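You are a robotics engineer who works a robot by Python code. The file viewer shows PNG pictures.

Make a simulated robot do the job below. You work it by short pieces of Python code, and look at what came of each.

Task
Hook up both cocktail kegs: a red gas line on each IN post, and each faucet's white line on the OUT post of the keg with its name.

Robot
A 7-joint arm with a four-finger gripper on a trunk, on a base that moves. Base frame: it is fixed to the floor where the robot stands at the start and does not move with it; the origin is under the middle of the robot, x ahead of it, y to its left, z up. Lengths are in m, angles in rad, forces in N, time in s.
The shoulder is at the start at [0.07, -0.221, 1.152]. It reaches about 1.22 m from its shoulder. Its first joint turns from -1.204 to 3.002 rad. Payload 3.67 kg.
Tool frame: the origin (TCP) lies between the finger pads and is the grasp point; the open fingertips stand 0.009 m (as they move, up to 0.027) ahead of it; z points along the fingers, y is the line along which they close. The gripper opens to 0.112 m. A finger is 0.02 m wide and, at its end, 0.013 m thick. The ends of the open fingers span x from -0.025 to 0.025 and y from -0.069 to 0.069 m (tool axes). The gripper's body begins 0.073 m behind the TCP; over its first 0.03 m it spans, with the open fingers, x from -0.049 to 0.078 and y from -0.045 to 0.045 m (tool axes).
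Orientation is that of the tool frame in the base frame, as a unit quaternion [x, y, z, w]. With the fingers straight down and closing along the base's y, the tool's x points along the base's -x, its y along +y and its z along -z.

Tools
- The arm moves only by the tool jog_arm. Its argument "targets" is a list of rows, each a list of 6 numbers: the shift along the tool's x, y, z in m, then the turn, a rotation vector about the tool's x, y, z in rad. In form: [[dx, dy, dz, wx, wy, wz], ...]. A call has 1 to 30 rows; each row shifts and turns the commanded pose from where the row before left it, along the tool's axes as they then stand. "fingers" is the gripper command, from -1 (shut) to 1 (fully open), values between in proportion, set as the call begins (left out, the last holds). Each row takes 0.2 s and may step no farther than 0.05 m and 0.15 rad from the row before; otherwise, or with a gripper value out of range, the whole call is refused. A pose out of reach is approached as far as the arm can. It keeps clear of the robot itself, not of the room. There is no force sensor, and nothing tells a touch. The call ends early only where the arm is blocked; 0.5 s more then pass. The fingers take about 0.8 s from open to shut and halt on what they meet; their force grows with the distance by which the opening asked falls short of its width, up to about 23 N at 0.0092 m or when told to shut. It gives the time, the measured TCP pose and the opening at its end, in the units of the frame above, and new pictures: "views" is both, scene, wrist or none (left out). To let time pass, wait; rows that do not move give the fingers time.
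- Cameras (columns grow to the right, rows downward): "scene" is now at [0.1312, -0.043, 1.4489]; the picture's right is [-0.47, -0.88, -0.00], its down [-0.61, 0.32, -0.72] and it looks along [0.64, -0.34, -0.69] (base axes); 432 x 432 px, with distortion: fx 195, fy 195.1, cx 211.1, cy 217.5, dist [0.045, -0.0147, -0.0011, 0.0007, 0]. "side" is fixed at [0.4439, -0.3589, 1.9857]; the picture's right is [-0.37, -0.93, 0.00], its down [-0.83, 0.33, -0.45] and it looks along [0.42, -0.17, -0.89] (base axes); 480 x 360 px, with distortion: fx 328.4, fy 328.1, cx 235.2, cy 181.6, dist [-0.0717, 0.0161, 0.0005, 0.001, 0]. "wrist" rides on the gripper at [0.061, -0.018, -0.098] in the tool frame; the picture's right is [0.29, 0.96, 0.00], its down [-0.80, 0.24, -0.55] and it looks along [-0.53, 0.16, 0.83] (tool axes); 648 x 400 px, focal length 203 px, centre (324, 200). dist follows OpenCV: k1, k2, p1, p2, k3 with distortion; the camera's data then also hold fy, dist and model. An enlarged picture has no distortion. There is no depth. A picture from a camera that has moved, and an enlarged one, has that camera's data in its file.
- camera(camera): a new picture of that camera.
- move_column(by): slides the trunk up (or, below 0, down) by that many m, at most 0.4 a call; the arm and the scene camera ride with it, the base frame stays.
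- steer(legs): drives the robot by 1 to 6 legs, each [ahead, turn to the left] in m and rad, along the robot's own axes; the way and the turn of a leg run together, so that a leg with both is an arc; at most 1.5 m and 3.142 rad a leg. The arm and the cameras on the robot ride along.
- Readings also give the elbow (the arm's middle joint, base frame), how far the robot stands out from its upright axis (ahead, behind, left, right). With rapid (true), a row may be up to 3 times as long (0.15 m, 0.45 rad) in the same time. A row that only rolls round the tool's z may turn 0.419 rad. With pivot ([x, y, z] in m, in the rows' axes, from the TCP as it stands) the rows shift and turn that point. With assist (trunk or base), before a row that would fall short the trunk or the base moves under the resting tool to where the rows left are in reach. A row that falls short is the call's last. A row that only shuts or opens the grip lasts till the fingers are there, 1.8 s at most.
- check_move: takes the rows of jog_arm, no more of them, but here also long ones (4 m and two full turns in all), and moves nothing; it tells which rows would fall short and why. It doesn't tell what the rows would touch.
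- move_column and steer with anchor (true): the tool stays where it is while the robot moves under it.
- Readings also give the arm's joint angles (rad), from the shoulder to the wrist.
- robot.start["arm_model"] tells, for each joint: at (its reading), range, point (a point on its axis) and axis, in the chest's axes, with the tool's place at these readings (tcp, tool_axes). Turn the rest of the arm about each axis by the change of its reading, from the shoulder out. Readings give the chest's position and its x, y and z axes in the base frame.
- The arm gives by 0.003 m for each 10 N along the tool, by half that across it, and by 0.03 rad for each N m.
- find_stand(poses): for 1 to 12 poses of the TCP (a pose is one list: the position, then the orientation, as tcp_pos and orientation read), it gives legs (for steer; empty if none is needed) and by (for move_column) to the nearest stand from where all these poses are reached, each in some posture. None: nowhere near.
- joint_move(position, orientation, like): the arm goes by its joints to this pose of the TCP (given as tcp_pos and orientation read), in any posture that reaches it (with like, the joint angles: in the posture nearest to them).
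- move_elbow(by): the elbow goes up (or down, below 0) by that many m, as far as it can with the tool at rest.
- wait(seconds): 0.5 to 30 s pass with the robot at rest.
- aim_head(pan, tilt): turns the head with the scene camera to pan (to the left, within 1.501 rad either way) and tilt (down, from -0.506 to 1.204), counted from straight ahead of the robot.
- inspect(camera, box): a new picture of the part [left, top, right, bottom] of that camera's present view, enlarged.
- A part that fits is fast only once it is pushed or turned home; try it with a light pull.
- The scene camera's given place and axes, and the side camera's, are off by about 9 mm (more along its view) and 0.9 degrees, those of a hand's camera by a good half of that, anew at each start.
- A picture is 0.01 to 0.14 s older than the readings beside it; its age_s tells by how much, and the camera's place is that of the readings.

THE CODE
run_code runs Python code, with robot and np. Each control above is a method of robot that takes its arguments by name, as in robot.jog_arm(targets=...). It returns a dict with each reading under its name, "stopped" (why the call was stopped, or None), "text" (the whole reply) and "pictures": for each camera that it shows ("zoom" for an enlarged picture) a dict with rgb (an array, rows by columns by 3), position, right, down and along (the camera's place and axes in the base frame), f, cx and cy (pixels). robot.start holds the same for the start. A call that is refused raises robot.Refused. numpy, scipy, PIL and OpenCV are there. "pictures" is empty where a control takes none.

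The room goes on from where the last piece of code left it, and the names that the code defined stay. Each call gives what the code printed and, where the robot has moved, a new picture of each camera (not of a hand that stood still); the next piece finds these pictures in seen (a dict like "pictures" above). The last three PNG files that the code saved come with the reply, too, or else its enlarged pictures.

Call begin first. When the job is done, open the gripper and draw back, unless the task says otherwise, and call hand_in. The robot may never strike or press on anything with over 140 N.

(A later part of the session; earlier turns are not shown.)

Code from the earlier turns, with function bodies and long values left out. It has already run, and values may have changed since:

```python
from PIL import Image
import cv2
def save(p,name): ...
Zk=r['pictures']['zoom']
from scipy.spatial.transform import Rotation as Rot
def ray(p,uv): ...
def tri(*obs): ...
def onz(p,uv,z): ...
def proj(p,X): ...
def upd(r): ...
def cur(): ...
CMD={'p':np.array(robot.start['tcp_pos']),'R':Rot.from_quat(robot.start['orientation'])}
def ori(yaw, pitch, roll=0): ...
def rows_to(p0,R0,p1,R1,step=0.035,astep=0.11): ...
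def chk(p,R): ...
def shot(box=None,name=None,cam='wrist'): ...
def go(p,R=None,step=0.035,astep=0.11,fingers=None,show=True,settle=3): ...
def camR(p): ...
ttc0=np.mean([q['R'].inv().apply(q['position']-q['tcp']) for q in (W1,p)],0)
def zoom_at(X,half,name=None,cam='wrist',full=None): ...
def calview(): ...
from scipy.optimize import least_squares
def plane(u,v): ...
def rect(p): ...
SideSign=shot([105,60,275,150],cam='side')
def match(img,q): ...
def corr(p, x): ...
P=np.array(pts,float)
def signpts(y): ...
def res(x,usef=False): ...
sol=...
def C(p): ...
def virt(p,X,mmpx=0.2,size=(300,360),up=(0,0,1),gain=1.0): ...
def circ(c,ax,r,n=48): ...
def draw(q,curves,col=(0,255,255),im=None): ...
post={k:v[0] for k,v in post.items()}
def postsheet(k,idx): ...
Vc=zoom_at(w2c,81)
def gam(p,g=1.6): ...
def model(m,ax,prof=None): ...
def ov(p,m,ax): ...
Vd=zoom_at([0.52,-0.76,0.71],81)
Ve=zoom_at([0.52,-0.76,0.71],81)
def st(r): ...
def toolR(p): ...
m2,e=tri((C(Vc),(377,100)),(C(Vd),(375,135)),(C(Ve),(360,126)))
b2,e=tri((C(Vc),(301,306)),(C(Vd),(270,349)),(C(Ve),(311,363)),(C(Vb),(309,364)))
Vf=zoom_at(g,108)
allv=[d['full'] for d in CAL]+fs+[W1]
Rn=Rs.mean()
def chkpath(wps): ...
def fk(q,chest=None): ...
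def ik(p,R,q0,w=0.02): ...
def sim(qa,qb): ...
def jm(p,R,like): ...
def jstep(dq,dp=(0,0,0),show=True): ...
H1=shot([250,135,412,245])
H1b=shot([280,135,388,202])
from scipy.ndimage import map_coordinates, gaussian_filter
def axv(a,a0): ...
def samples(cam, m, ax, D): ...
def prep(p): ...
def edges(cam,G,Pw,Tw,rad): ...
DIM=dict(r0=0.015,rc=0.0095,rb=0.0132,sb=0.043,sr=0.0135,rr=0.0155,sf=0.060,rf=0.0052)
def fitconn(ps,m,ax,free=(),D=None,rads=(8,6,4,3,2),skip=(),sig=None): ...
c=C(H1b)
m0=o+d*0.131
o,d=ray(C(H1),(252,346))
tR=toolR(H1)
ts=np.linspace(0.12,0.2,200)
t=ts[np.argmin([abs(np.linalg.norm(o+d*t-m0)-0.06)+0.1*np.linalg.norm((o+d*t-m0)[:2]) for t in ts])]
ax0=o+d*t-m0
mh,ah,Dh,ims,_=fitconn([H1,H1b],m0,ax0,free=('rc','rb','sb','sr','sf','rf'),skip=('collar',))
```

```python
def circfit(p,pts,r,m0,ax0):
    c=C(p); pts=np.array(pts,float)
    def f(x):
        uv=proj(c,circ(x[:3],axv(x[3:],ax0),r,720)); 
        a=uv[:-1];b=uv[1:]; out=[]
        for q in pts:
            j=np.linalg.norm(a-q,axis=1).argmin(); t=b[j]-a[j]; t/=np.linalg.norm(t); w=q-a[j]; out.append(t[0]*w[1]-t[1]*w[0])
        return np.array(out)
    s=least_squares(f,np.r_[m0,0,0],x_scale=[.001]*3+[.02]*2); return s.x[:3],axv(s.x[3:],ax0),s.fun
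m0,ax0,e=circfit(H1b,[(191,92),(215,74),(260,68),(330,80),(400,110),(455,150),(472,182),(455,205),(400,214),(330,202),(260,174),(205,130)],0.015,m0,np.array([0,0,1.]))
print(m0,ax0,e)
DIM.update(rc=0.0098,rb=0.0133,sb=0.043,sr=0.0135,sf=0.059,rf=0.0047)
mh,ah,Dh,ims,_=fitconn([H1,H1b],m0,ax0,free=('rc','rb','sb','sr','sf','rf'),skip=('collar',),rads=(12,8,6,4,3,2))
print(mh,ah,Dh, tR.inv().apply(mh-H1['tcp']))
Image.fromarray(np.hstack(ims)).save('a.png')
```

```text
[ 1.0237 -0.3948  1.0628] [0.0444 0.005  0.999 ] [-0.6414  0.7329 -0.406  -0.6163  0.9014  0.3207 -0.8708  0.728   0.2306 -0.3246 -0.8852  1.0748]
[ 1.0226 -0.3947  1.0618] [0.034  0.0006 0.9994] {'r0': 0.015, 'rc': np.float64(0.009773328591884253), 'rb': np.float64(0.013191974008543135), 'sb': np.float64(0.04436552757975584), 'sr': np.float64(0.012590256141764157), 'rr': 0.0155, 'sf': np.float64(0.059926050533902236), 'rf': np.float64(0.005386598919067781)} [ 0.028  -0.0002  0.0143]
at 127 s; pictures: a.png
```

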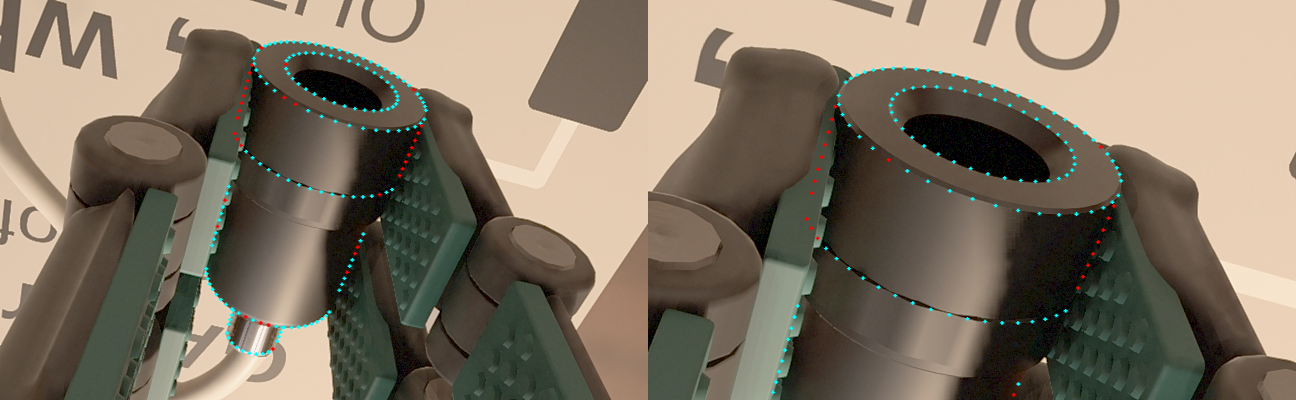

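```python
DIM.update(Dh); DIM['rf']=0.005
mt,at,Dt,ims,off=fitconn([Vc,Vd,Ve,Vf],m2,b2-m2,free=('r0','rc','rb','sb','sf'),rads=(10,8,6,4,3,2),sig=0.0012,skip=('ring',))
print(mt,at,Dt,off*1000)
Image.fromarray(np.vstack([np.hstack(ims[:2]),np.hstack(ims[2:])])).save('a.png')
```

```text
[ 0.4934 -0.7497  0.7185] [ 0.9384 -0.3448 -0.0236] {'r0': np.float64(0.014424698133006064), 'rc': np.float64(0.009290398510525209), 'rb': np.float64(0.012953747101348785), 'sb': np.float64(0.04235836992977618), 'sr': np.float64(0.012590256141764157), 'rr': 0.0155, 'sf': np.float64(0.058181029744462494), 'rf': 0.005} [[ 0.156  -1.2445  0.11  ]
 [-0.1667 -0.6007 -0.3701]
 [ 0.1013  1.8113  0.8301]
 [-0.0942  0.0373 -0.5709]]
at 127 s; pictures: a.png
```

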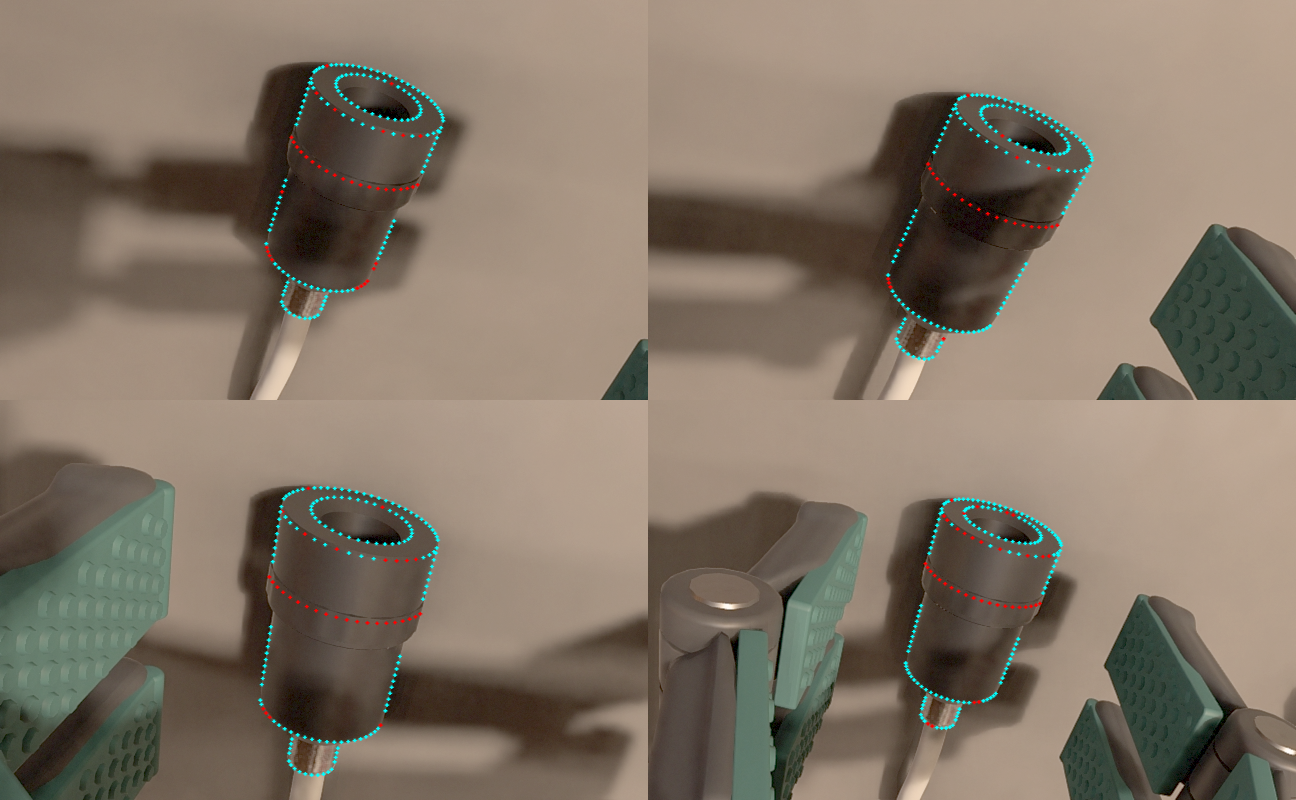

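```python
Xs=signpts(sol.x[7:18]); uvs=proj(SideSign,plane(P[:,0],P[:,1]))
big=cv2.resize(np.asarray(Zk['rgb'])[100:210,40:440],None,fx=4,fy=4,interpolation=cv2.INTER_CUBIC)
postuv={'Gi':(66,172),'Go':(165,159),'Ni':(320,161),'No':(410,126)}
def fitside():
    def f(x):
        a=(proj(corr(SideSign,x),Xs)-uvs).ravel()*0.15
        b=(proj(corr(Zk,x),np.array([post[k] for k in postuv]))-np.array(list(postuv.values()))).ravel()
        return np.r_[a,b,x[:3]/0.015,x[3:]/0.02]
    s=least_squares(f,np.zeros(6),x_scale=0.01); print(s.x,s.fun[-14:-6],np.std(s.fun[:-14])/0.15); return s.x
SE=fitside()
def CS(p): return corr(p,SE)
for k in post:
    for cc in (circ(post[k],[0,0,1],0.0052),circ(post[k]-[0,0,0.0175],[0,0,1],0.011)):
        uv=(proj(CS(Zk),cc)-[40,100]+0.5)*4-0.5; cv2.polylines(big,[np.round(uv*16).astype(np.int32)],False,(0,255,255),1,cv2.LINE_AA,4)
Image.fromarray(big).save('a.png')
Sc=zoom_at(mh+[0,0,0.03],40,cam='side')
ims=[]
for k in (1.0,0.96):
    o=C(H1)['position']; mm=o+(mh-o)*k
    q=virt(CS(Sc),mh+[0,0,0.035],0.2,(500,600),gain=1.8)
    ims.append(draw(q,model(mm,ah,[(0.0,0.015*k),(0.044*k,0.0132*k),(0.06*k,0.005*k)])))
Image.fromarray(np.hstack([q['rgb']]+ims)).save('b.png')
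```

```text
[-0.0013  0.0067  0.0099  0.002  -0.0027  0.0002] [-0.253  -0.0197 -0.7425 -0.3357  1.2359 -0.437  -0.4835  0.0307] 0.32846459339982953
at 127 s; pictures: a.png, b.png
```

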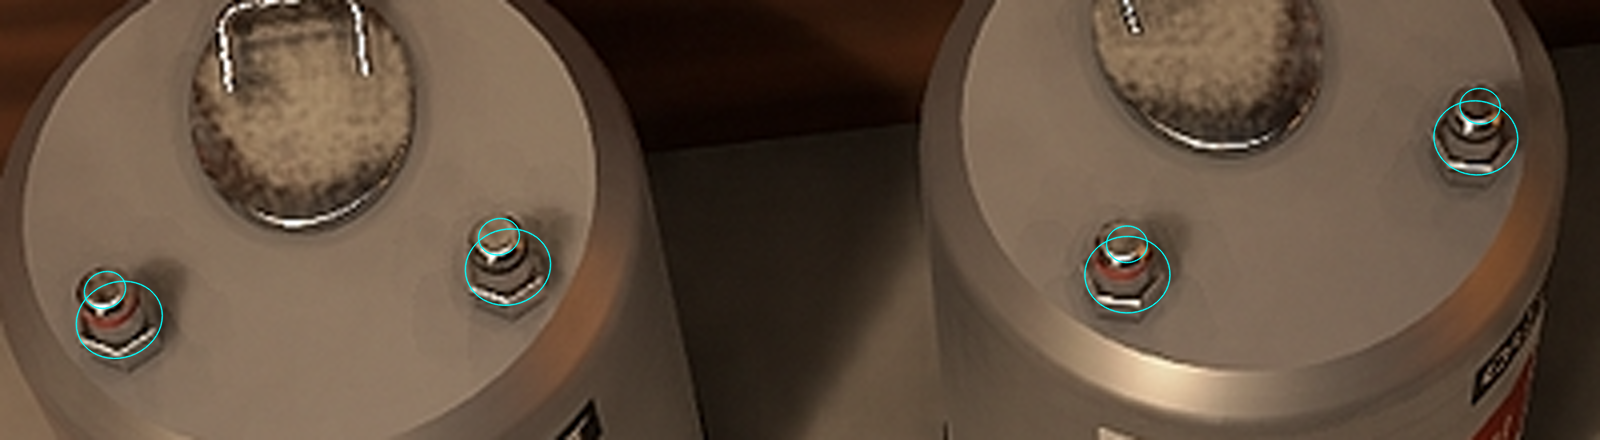

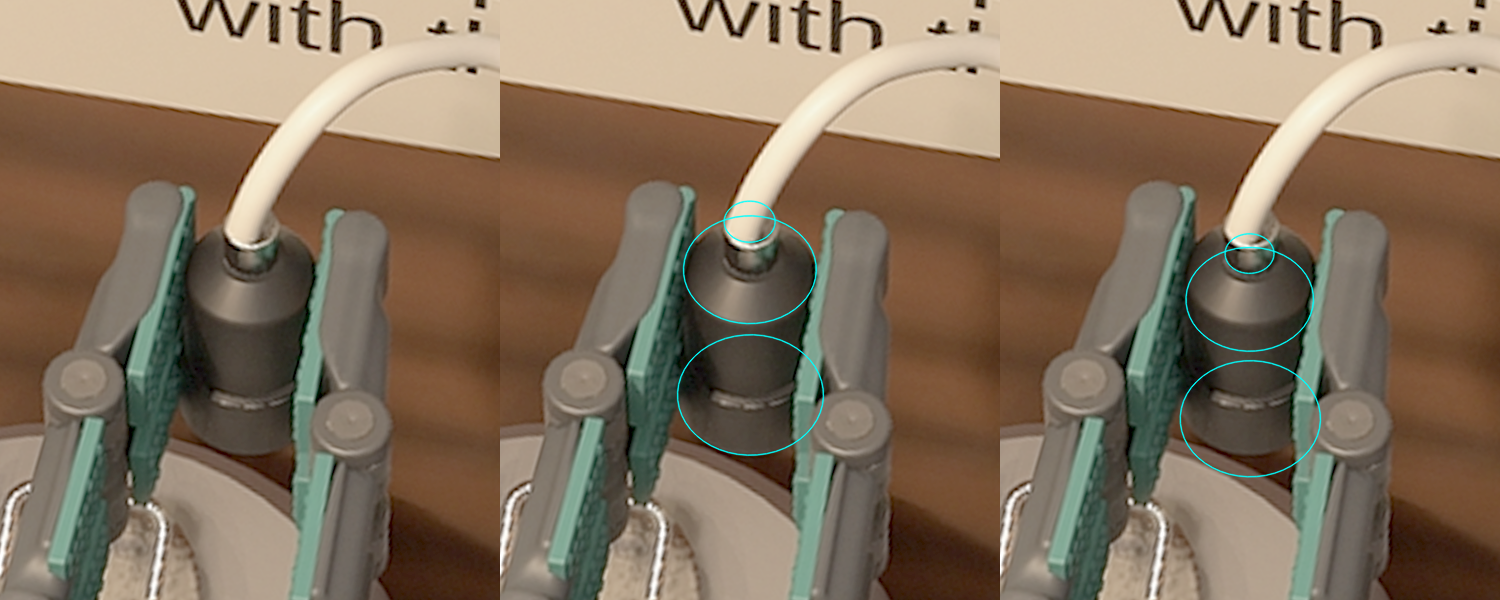

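```python
Rtc0=Rn
def pose_of(p):
    R=toolR(p); return np.array(p['position'])-R.apply(ttc0),R
ttc0=np.mean([toolR(q).inv().apply(q['position']-q['tcp']) for q in allv],0); print(ttc0)
def inhand(p,m,a):
    t,R=pose_of(p); return R.inv().apply(m-t),R.inv().apply(a)
mT,aT=inhand(H1,mh,ah); print(mT,aT)
def plumb(R,aT):
    a=R.apply(aT); v=np.cross(a,[0,0,1.]); return Rot.from_rotvec(v/np.linalg.norm(v)*np.arcsin(np.linalg.norm(v)))*R
Rg=plumb(ori(-14,90),aT)
tgt=post['Go']+[0,0,0.008]-Rg.apply(mT); print(tgt)
go(tgt+[0,0,0.04],Rg,step=0.015)
go(tgt,Rg,step=0.01,settle=5); upd(robot.wait(seconds=1.5))
def look(key,free=()):
    global mT,aT
    f=shot(); t,R=pose_of(f); m=t+R.apply(mT); a=R.apply(aT)
    A=shot([250,135,412,245]); B=zoom_at(m-[0,0,0.008],81,full=C(f))
    m,a,_,ims,_=fitconn([A],m,a,skip=('collar',),rads=(8,6,4,3,2))
    mT,aT=inhand(A,m,a)
    print('mouth',m,'axis',a,'inhand',mT,aT,'mouth-post mm',(m-post[key])*1000)
    X=post[key]; q=virt(C(B),(X+m)/2,0.1,(500,600),gain=1.8)
    im=draw(q,[circ(X,[0,0,1],0.0052),circ(X-[0,0,0.005],[0,0,1],0.0076),circ(X-[0,0,0.0175],[0,0,1],0.0072),np.array([X+[0,0,0.01],X-[0,0,0.04]])])
    im=draw(q,[circ(m,a,0.015),np.array([m-0.02*a,m+0.02*a])],(255,255,0),im)
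    Image.fromarray(np.hstack([q['rgb'],im,np.pad(ims[0],((0,200),(0,0),(0,0)))])).save('a.png')
    return m,a,q
m,a,qv=look('Go')
```

```text
[ 0.0609 -0.0184 -0.0987]
[ 0.0275 -0.0001  0.0141] [-0.9996  0.0054  0.0271]
[ 0.9654 -0.3873  0.9891]
at [ 0.965  -0.3867  1.0271] err [-0.4434  0.6339 -1.9669] aerr [-0.33  0.32  0.11] open 0.0278 q [ 2.171 -0.07  -0.286  1.737  0.154  1.101  0.202]
at [ 0.9675 -0.3865  0.9862] err [ 2.0566  0.8339 -2.8669] aerr [-0.31  0.4  -0.06] open 0.0278 q [ 2.103 -0.061 -0.278  1.709  0.168  1.141  0.195]
mouth [ 0.9822 -0.3904  0.9594] axis [0.003  0.0087 1.    ] inhand [ 0.0275 -0.0001  0.0141] [-0.9997  0.008   0.0228] mouth-post mm [2.2902 0.4747 5.3939]
at 132 s; pictures: scene, wrist, side, a.png
```

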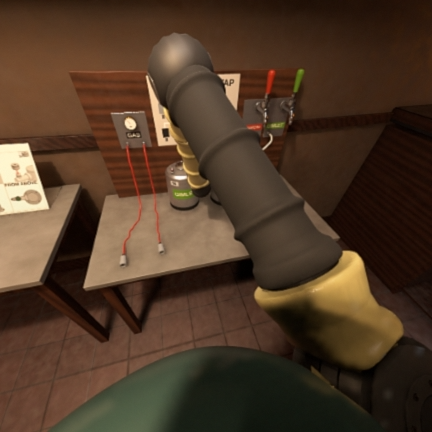

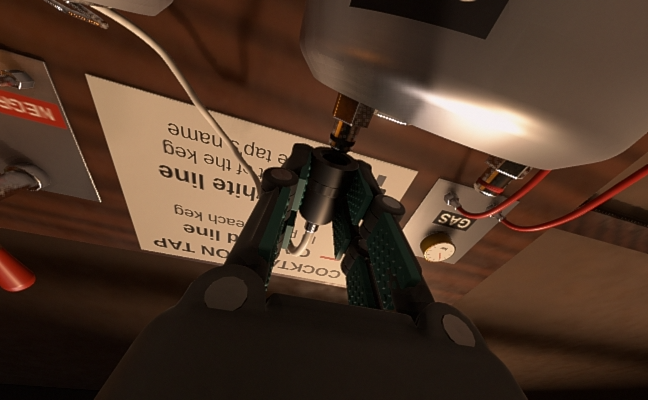

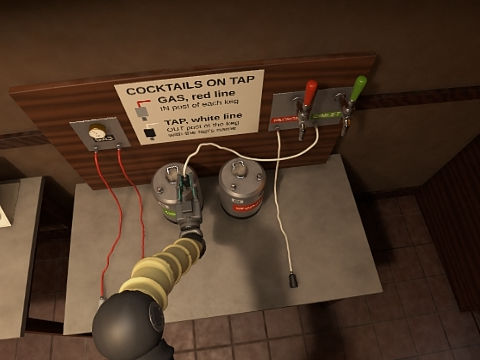

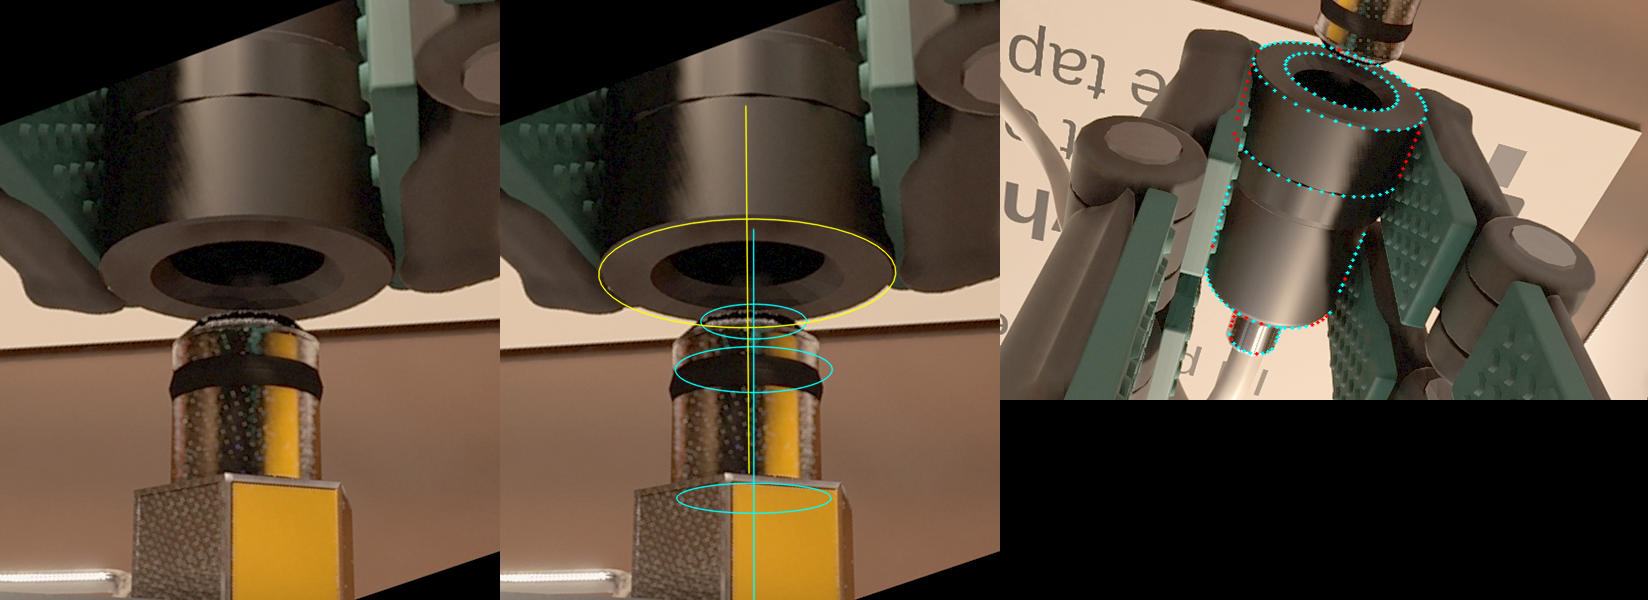

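```python
hd=qv['along'].copy(); hd[2]=0; hd/=np.linalg.norm(hd)
go(CMD['p']-0.0021*hd,settle=4); upd(robot.wait(seconds=1.0))
m,a,qv=look('Go')
go(CMD['p']-[0,0,0.010],step=0.002,settle=4); upd(robot.wait(seconds=0.5))
m,a,qv=look('Go')
```

```text
at [ 0.9635 -0.3871  0.9863] err [ 0.1513  0.0849 -2.7669] aerr [-0.31  0.4  -0.06] open 0.0278 q [ 2.107 -0.061 -0.278  1.717  0.166  1.147  0.197]
mouth [ 0.9782 -0.3911  0.9599] axis [0.0039 0.0073 1.    ] inhand [ 0.0275 -0.0001  0.014 ] [-0.9997  0.0079  0.0229] mouth-post mm [-1.6966 -0.2632  5.8861]
at [ 0.9653 -0.3875  0.9783] err [ 1.9513 -0.3151 -0.7669] aerr [-0.41  0.33  0.03] open 0.0278 q [ 2.089 -0.058 -0.276  1.705  0.169  1.152  0.195]
mouth [ 0.9796 -0.3912  0.9499] axis [0.0041 0.0071 1.    ] inhand [ 0.0275 -0.0001  0.0139] [-0.9997  0.0077  0.024 ] mouth-post mm [-0.2386 -0.3138 -4.0864]
at 137 s; pictures: scene, wrist, side, a.png
```

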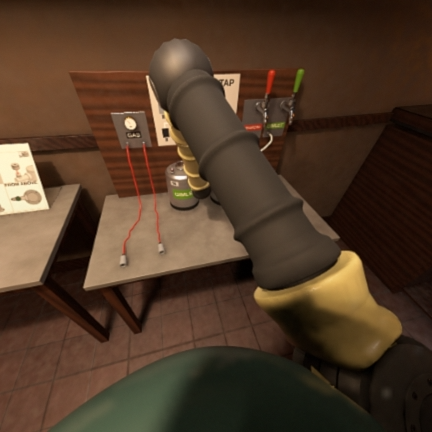

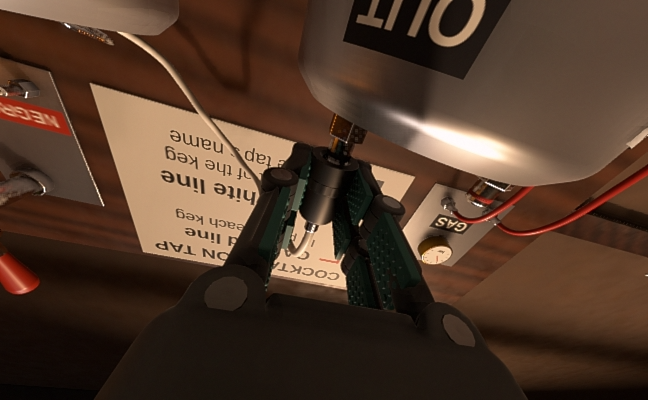

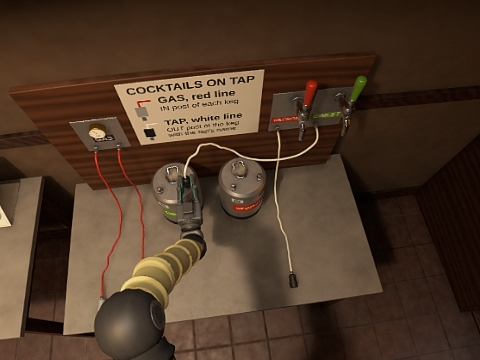

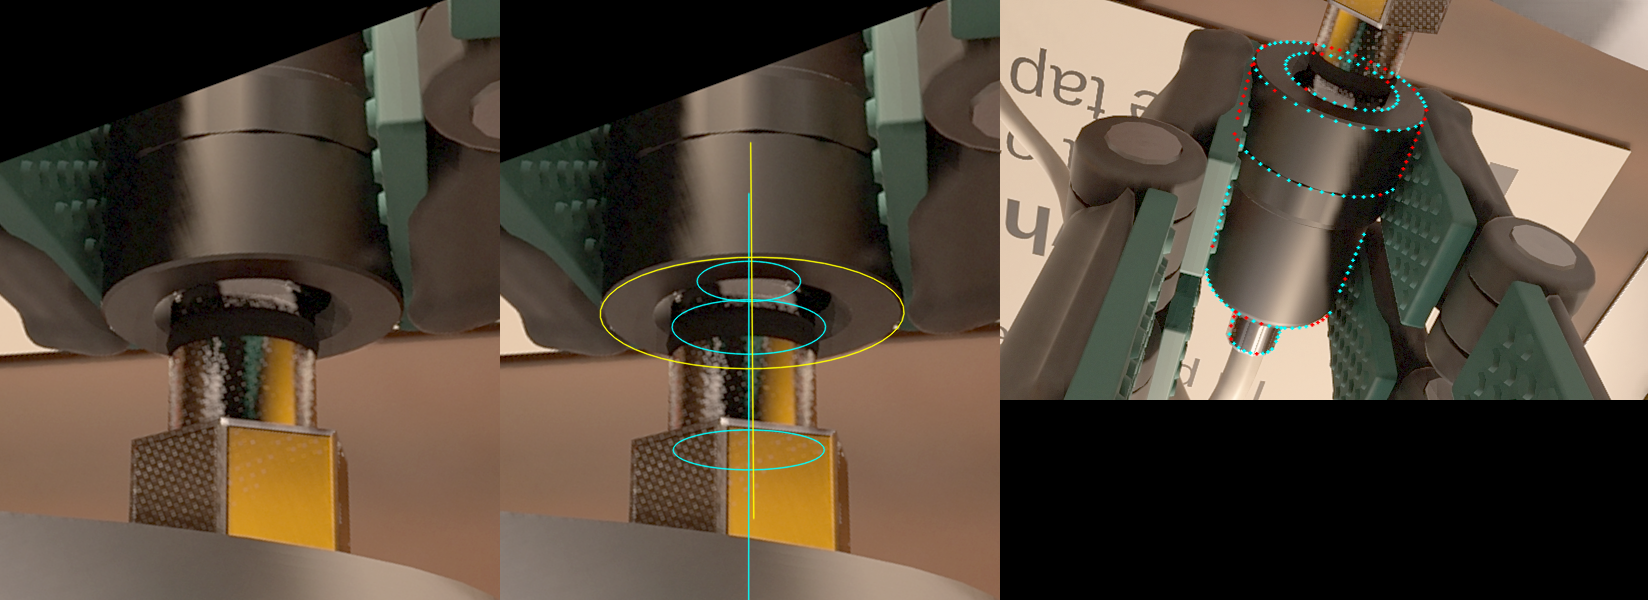

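```python
go(CMD['p']-0.0007*qv['right']-[0,0,0.007],step=0.002,settle=4); upd(robot.wait(seconds=0.5))
m,a,q1=look('Go')
go(CMD['p']-[0,0,0.006],step=0.002,settle=4); upd(robot.wait(seconds=0.5))
m,a,qv=look('Go')
Image.fromarray(np.hstack([q1['rgb'],qv['rgb']])).save('b.png')
```

```text
at [ 0.9661 -0.3872  0.9727] err [ 2.7039 -0.7135  0.6331] aerr [-0.22 -0.18  0.11] open 0.0278 q [ 2.079 -0.056 -0.272  1.7    0.171  1.169  0.197]
mouth [ 0.9798 -0.3892  0.946 ] axis [-0.0061  0.0068  1.    ] inhand [ 0.0275 -0.0002  0.014 ] [-0.9997  0.0098  0.0245] mouth-post mm [-0.1218  1.6088 -8.0351]
at [ 0.9658 -0.3851  0.9692] err [2.4039 1.3865 3.1331] aerr [-0.22 -0.18  0.11] open 0.0278 q [ 2.072 -0.054 -0.272  1.695  0.173  1.173  0.197]
mouth [ 0.981  -0.3891  0.9435] axis [-0.0113  0.0065  0.9999] inhand [ 0.0274 -0.0001  0.0141] [-0.9997  0.0087  0.0225] mouth-post mm [  1.1519   1.7911 -10.4835]
at 141 s; pictures: scene, wrist, side, a.png, b.png
```

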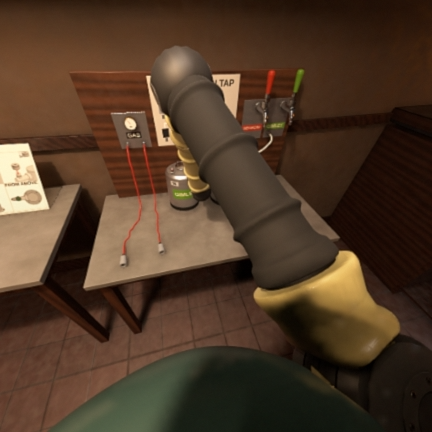

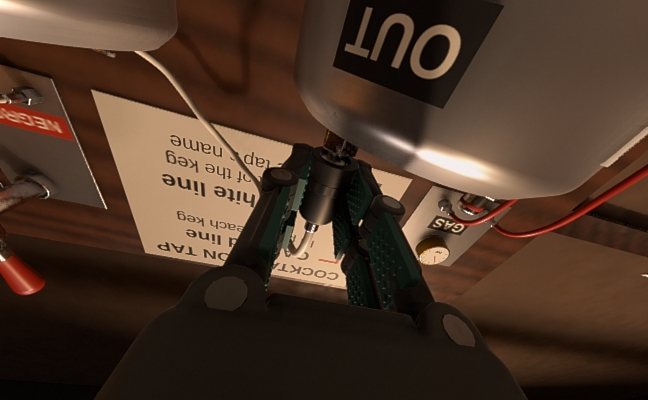

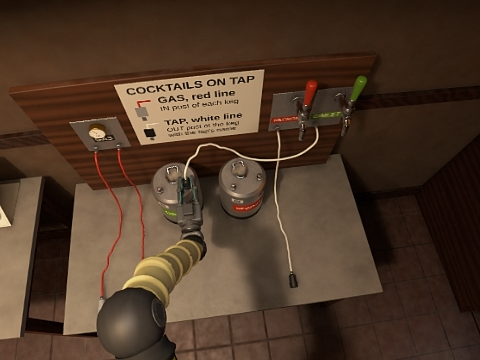

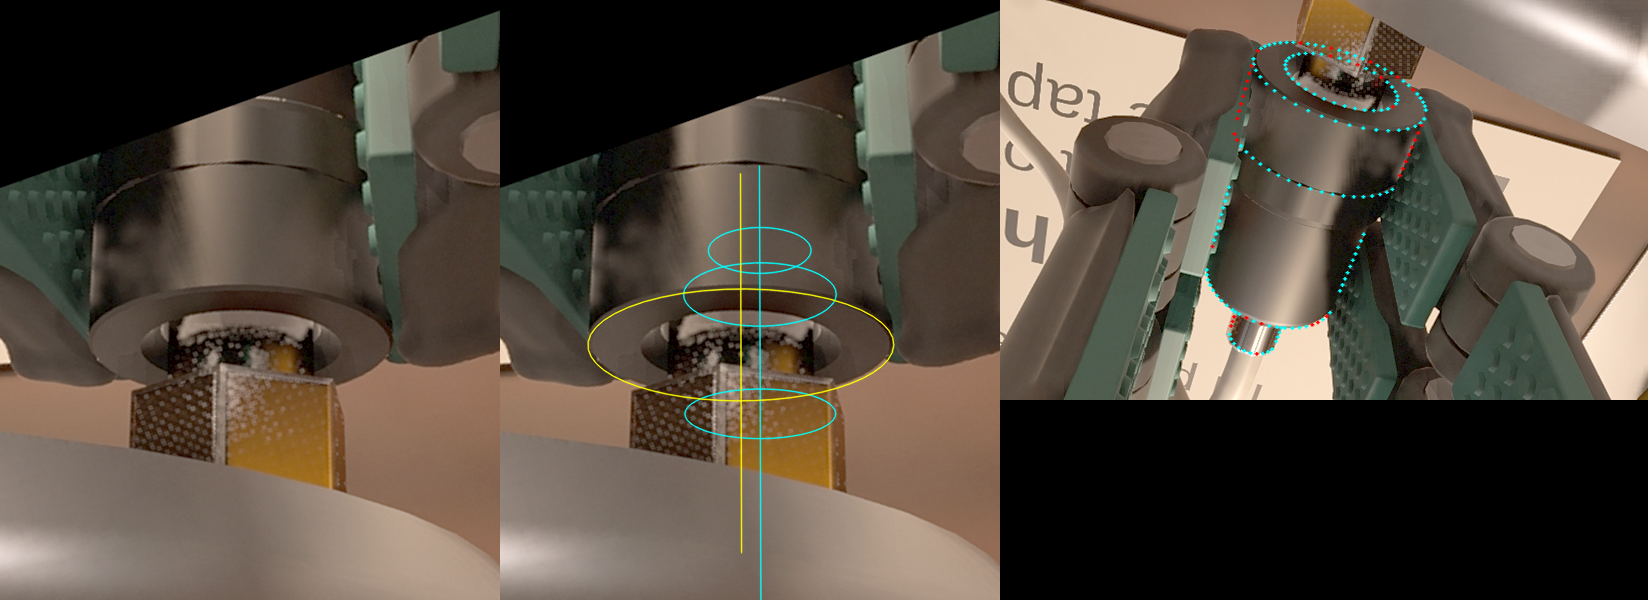

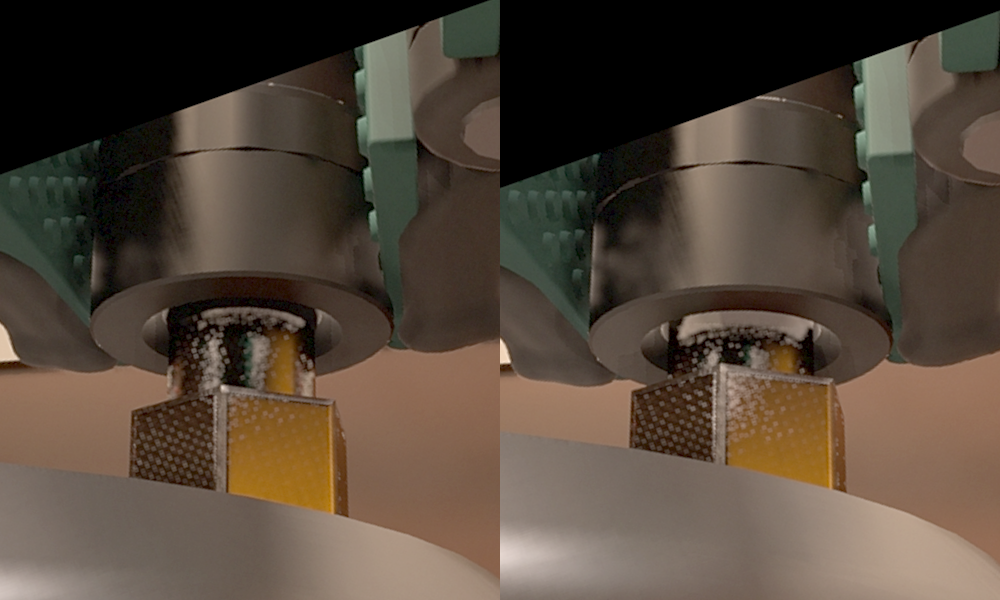

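```python
qs=[]
for i in range(2):
    go(CMD['p']-[0,0,0.004],step=0.002,settle=3); upd(robot.wait(seconds=0.5))
    m,a,qv=look('Go'); qs.append(qv['rgb'])
Image.fromarray(np.hstack(qs)).save('b.png')
```

```text
at [ 0.9655 -0.3866  0.9668] err [ 2.1039 -0.1135  4.7331] aerr [-0.37 -0.65  0.19] open 0.0278 q [ 2.065 -0.052 -0.272  1.691  0.175  1.182  0.197]
mouth [ 0.9803 -0.3903  0.9418] axis [-0.0143  0.0101  0.9998] inhand [ 0.0275 -0.0001  0.014 ] [-0.9997  0.0095  0.0233] mouth-post mm [  0.377    0.5961 -12.1848]
at [ 0.9644 -0.3866  0.9645] err [ 1.0039 -0.1135  6.4331] aerr [-0.34 -0.49  0.03] open 0.0278 q [ 2.059 -0.052 -0.271  1.689  0.176  1.18   0.195]
mouth [ 0.982  -0.39    0.9372] axis [-0.0097  0.0092  0.9999] inhand [ 0.0276 -0.0001  0.0138] [-0.9997  0.008   0.0243] mouth-post mm [  2.1524   0.8893 -16.7667]
at 145 s; pictures: scene, wrist, side, a.png, b.png
```

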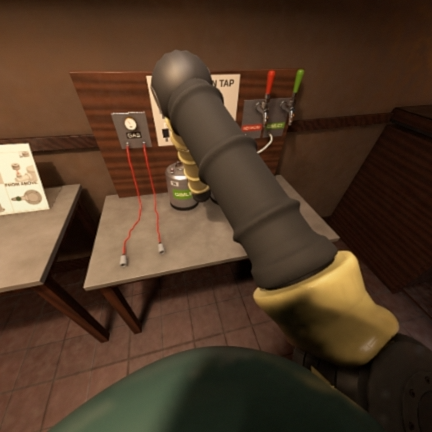

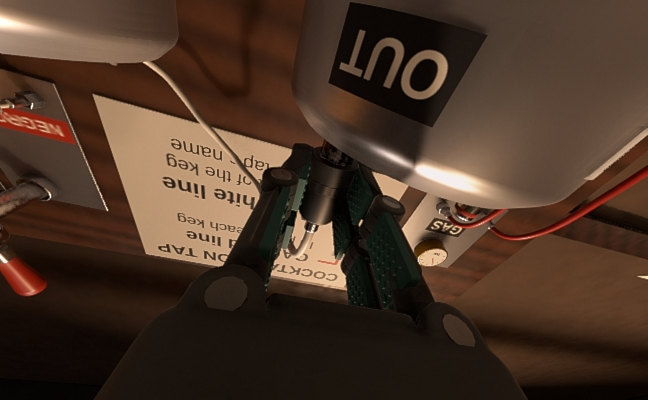

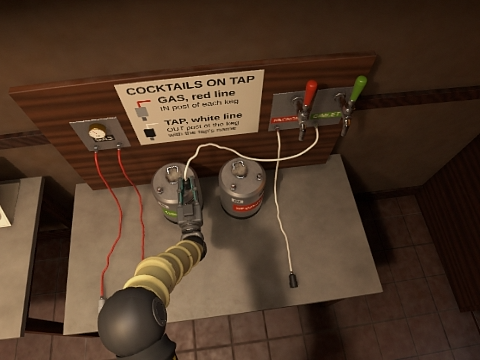

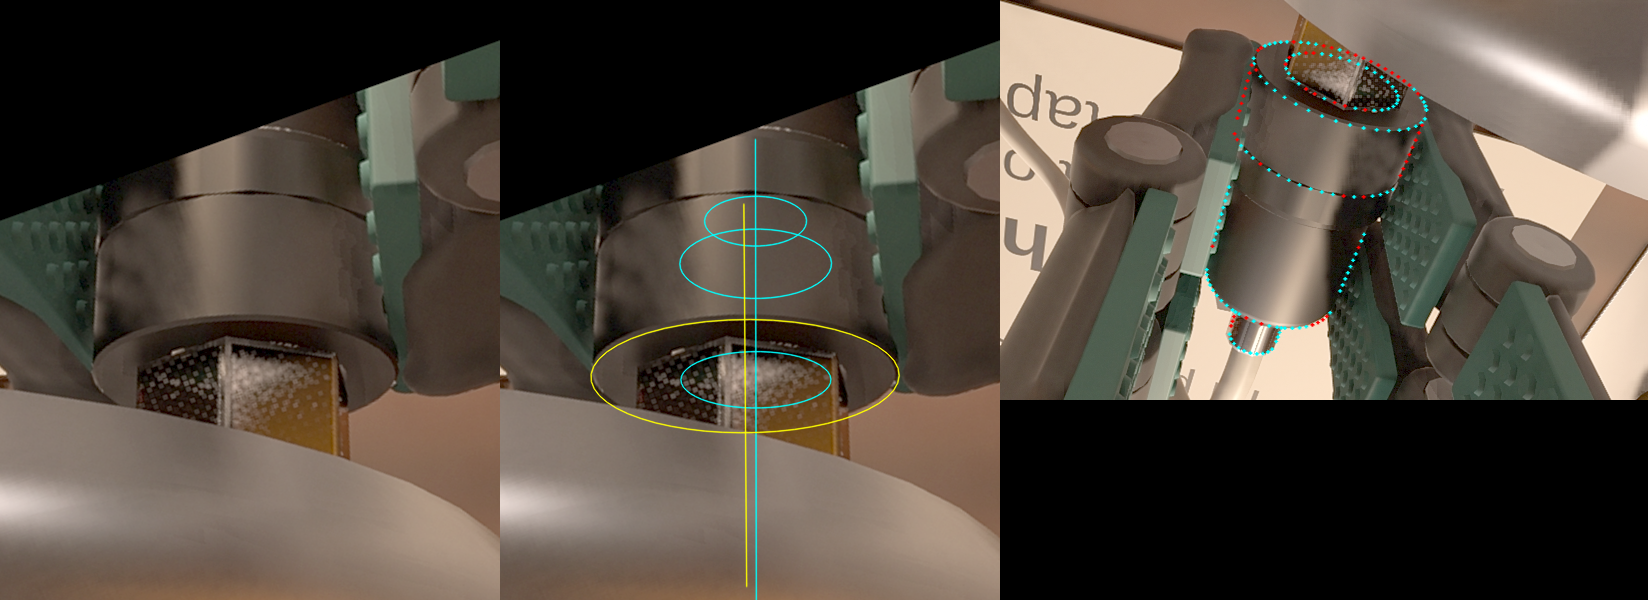

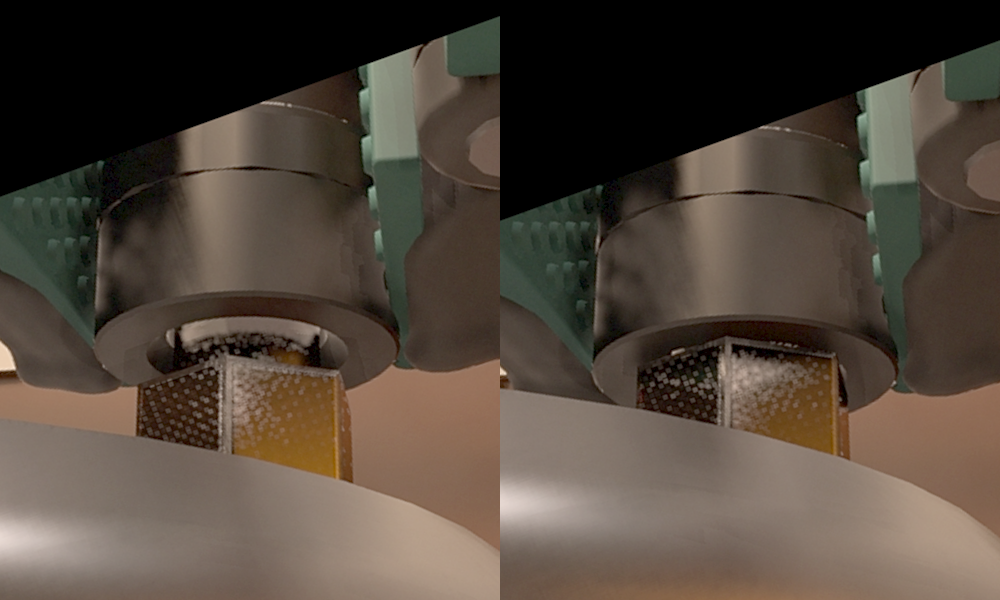

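```python
qs=[]
for dz in (-0.002,0.010,0.005):
    go(CMD['p']+[0,0,dz],step=0.002,settle=3); upd(robot.wait(seconds=0.5))
    m,a,qv=look('Go'); qs.append(qv['rgb'])
Image.fromarray(np.hstack(qs)).save('b.png')
```

```text
at [ 0.9644 -0.3866  0.9643] err [ 1.0039 -0.1135  8.2331] aerr [-0.43 -0.56  0.1 ] open 0.0278 q [ 2.058 -0.052 -0.271  1.686  0.176  1.182  0.194]
mouth [ 0.9806 -0.3902  0.936 ] axis [-0.0253  0.0053  0.9997] inhand [0.0276 0.0002 0.0142] [-0.9999  0.0005  0.0134] mouth-post mm [  0.6814   0.7024 -17.952 ]
at [ 0.9647 -0.3866  0.9645] err [ 1.3039 -0.1135 -1.5669] aerr [-0.17  0.22 -0.06] open 0.0278 q [ 2.068 -0.052 -0.271  1.695  0.173  1.168  0.194]
mouth [ 0.9806 -0.3905  0.9374] axis [-0.0081 -0.0012  1.    ] inhand [0.0275 0.0003 0.0142] [-0.9999 -0.0027  0.016 ] mouth-post mm [  0.6734   0.3306 -16.5649]
at [ 0.967  -0.3857  0.9648] err [ 3.6039  0.7865 -6.2669] aerr [-0.03  0.78  0.19] open 0.0278 q [ 2.075 -0.061 -0.278  1.7    0.173  1.155  0.204]
mouth [ 0.9806 -0.3896  0.9378] axis [0.0184 0.003  0.9998] inhand [ 0.0275 -0.0002  0.0137] [-0.9995  0.0088  0.0307] mouth-post mm [  0.7246   1.2942 -16.1536]
at 151 s; pictures: scene, wrist, side, a.png, b.png
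```

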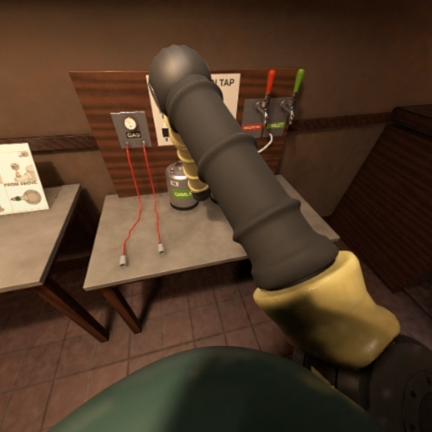

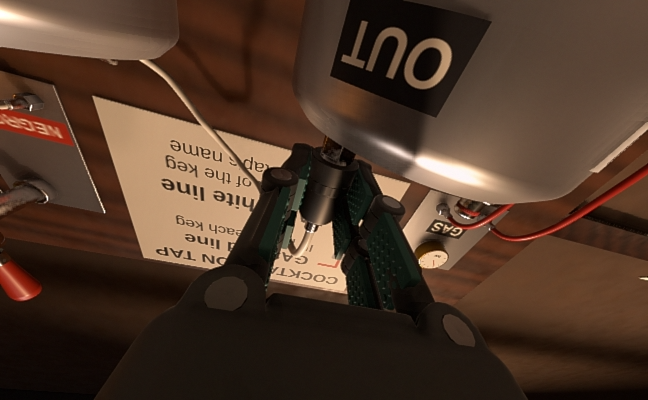

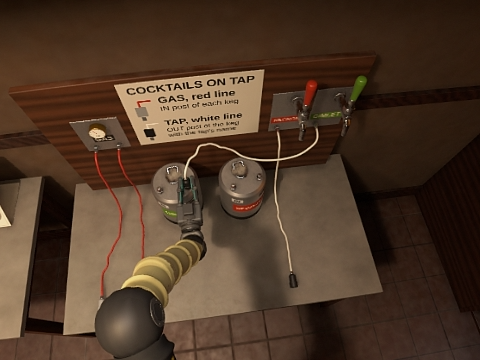

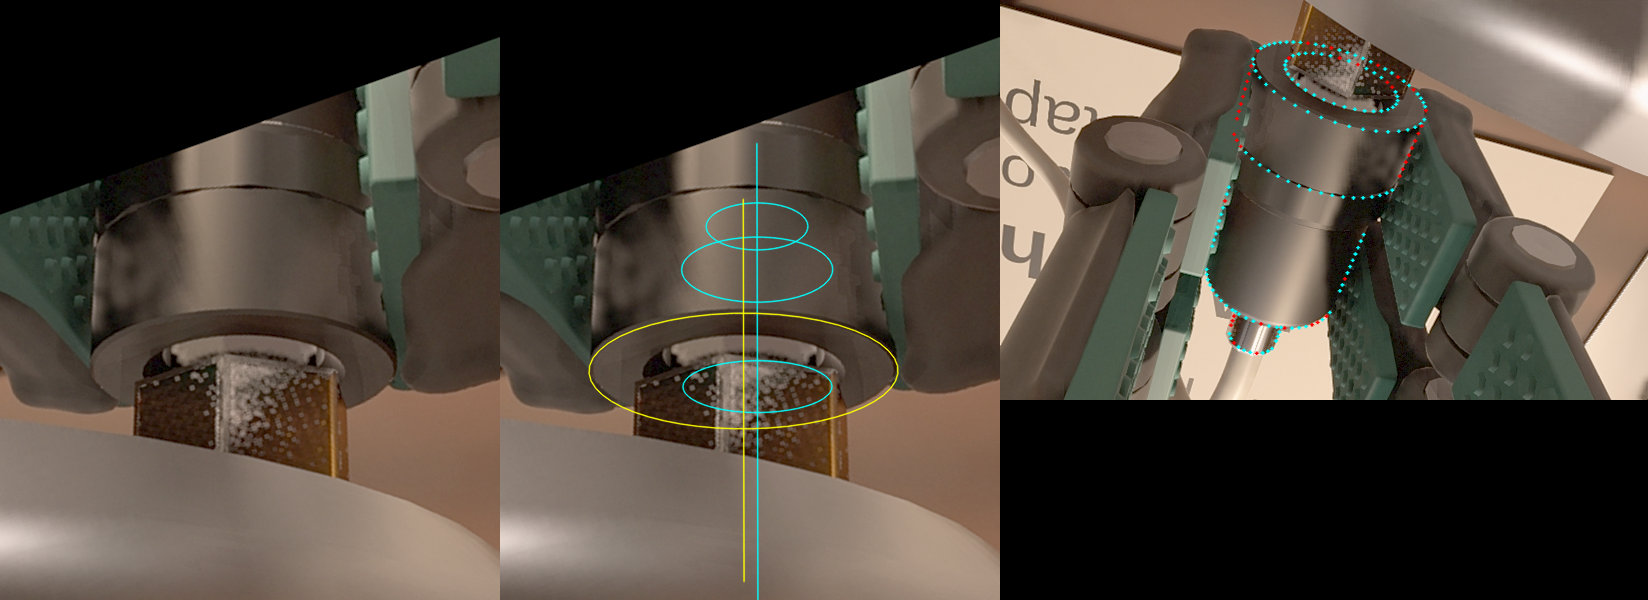

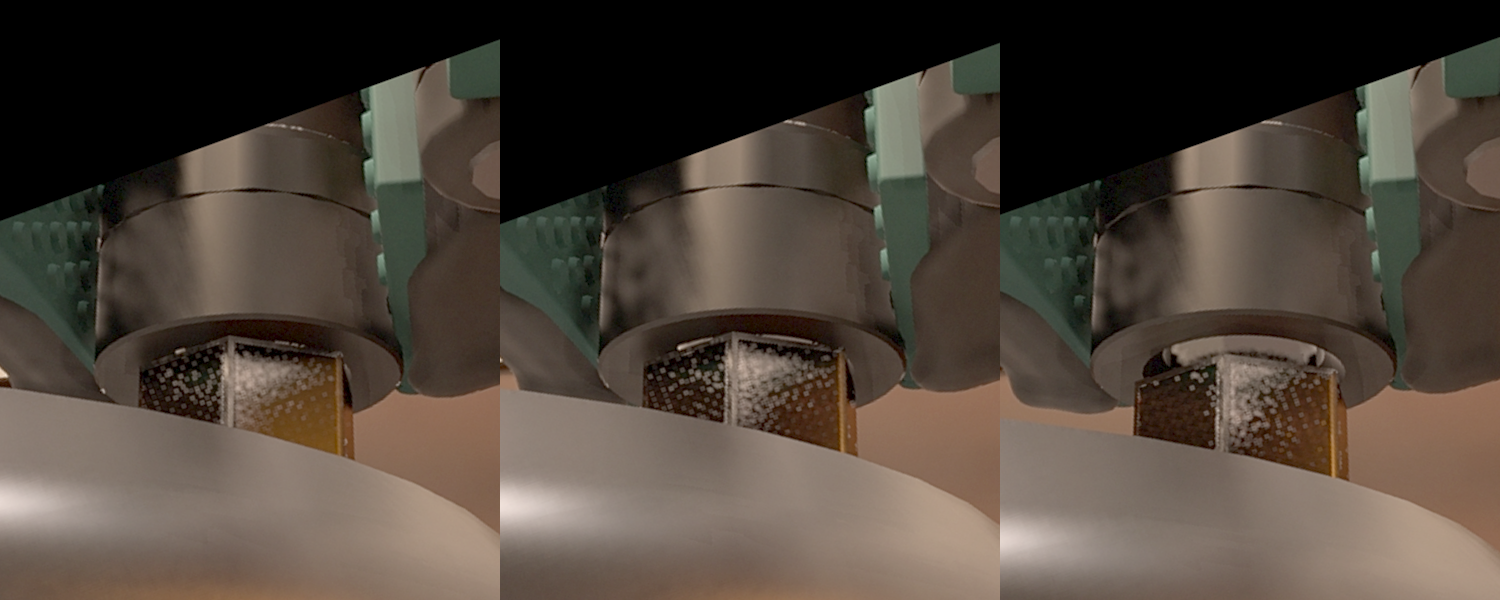

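```python
qs=[qs[-1]]
for dz in (0.003,-0.014,0.007):
    go(CMD['p']+[0,0,dz],step=0.002,settle=3); upd(robot.wait(seconds=1.0))
    m,a,qv=look('Go'); qs.append(qv['rgb'])
Image.fromarray(np.hstack(qs)).save('b.png')
```

```text
at [ 0.9653 -0.3857  0.9744] err [1.9039 0.7865 0.3331] aerr [-0.18  0.14 -0.05] open 0.0278 q [ 2.08  -0.061 -0.278  1.702  0.173  1.161  0.204]
mouth [ 0.9805 -0.3902  0.9469] axis [0.003  0.0046 1.    ] inhand [ 0.0275 -0.0001  0.0138] [-0.9995  0.0097  0.0287] mouth-post mm [ 0.5995  0.6729 -7.0513]
at [ 0.9654 -0.3863  0.967 ] err [2.0039 0.1865 6.9331] aerr [-0.38 -0.73  0.18] open 0.0278 q [ 2.061 -0.058 -0.278  1.689  0.176  1.18   0.204]
mouth [ 0.9797 -0.3904  0.9411] axis [-0.0111  0.0075  0.9999] inhand [ 0.0274 -0.0001  0.014 ] [-0.9996  0.0098  0.0277] mouth-post mm [ -0.1942   0.4553 -12.9439]
at [ 0.9657 -0.3864  0.9671] err [2.3039 0.0865 0.0331] aerr [-0.13 -0.03  0.19] open 0.0278 q [ 2.068 -0.059 -0.276  1.695  0.175  1.168  0.202]
mouth [ 0.98   -0.389   0.9398] axis [0.0012 0.007  1.    ] inhand [ 0.0274 -0.0001  0.0139] [-0.9996  0.0099  0.0279] mouth-post mm [  0.1392   1.8599 -14.1503]
at 159 s; pictures: scene, wrist, side, a.png, b.png
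```

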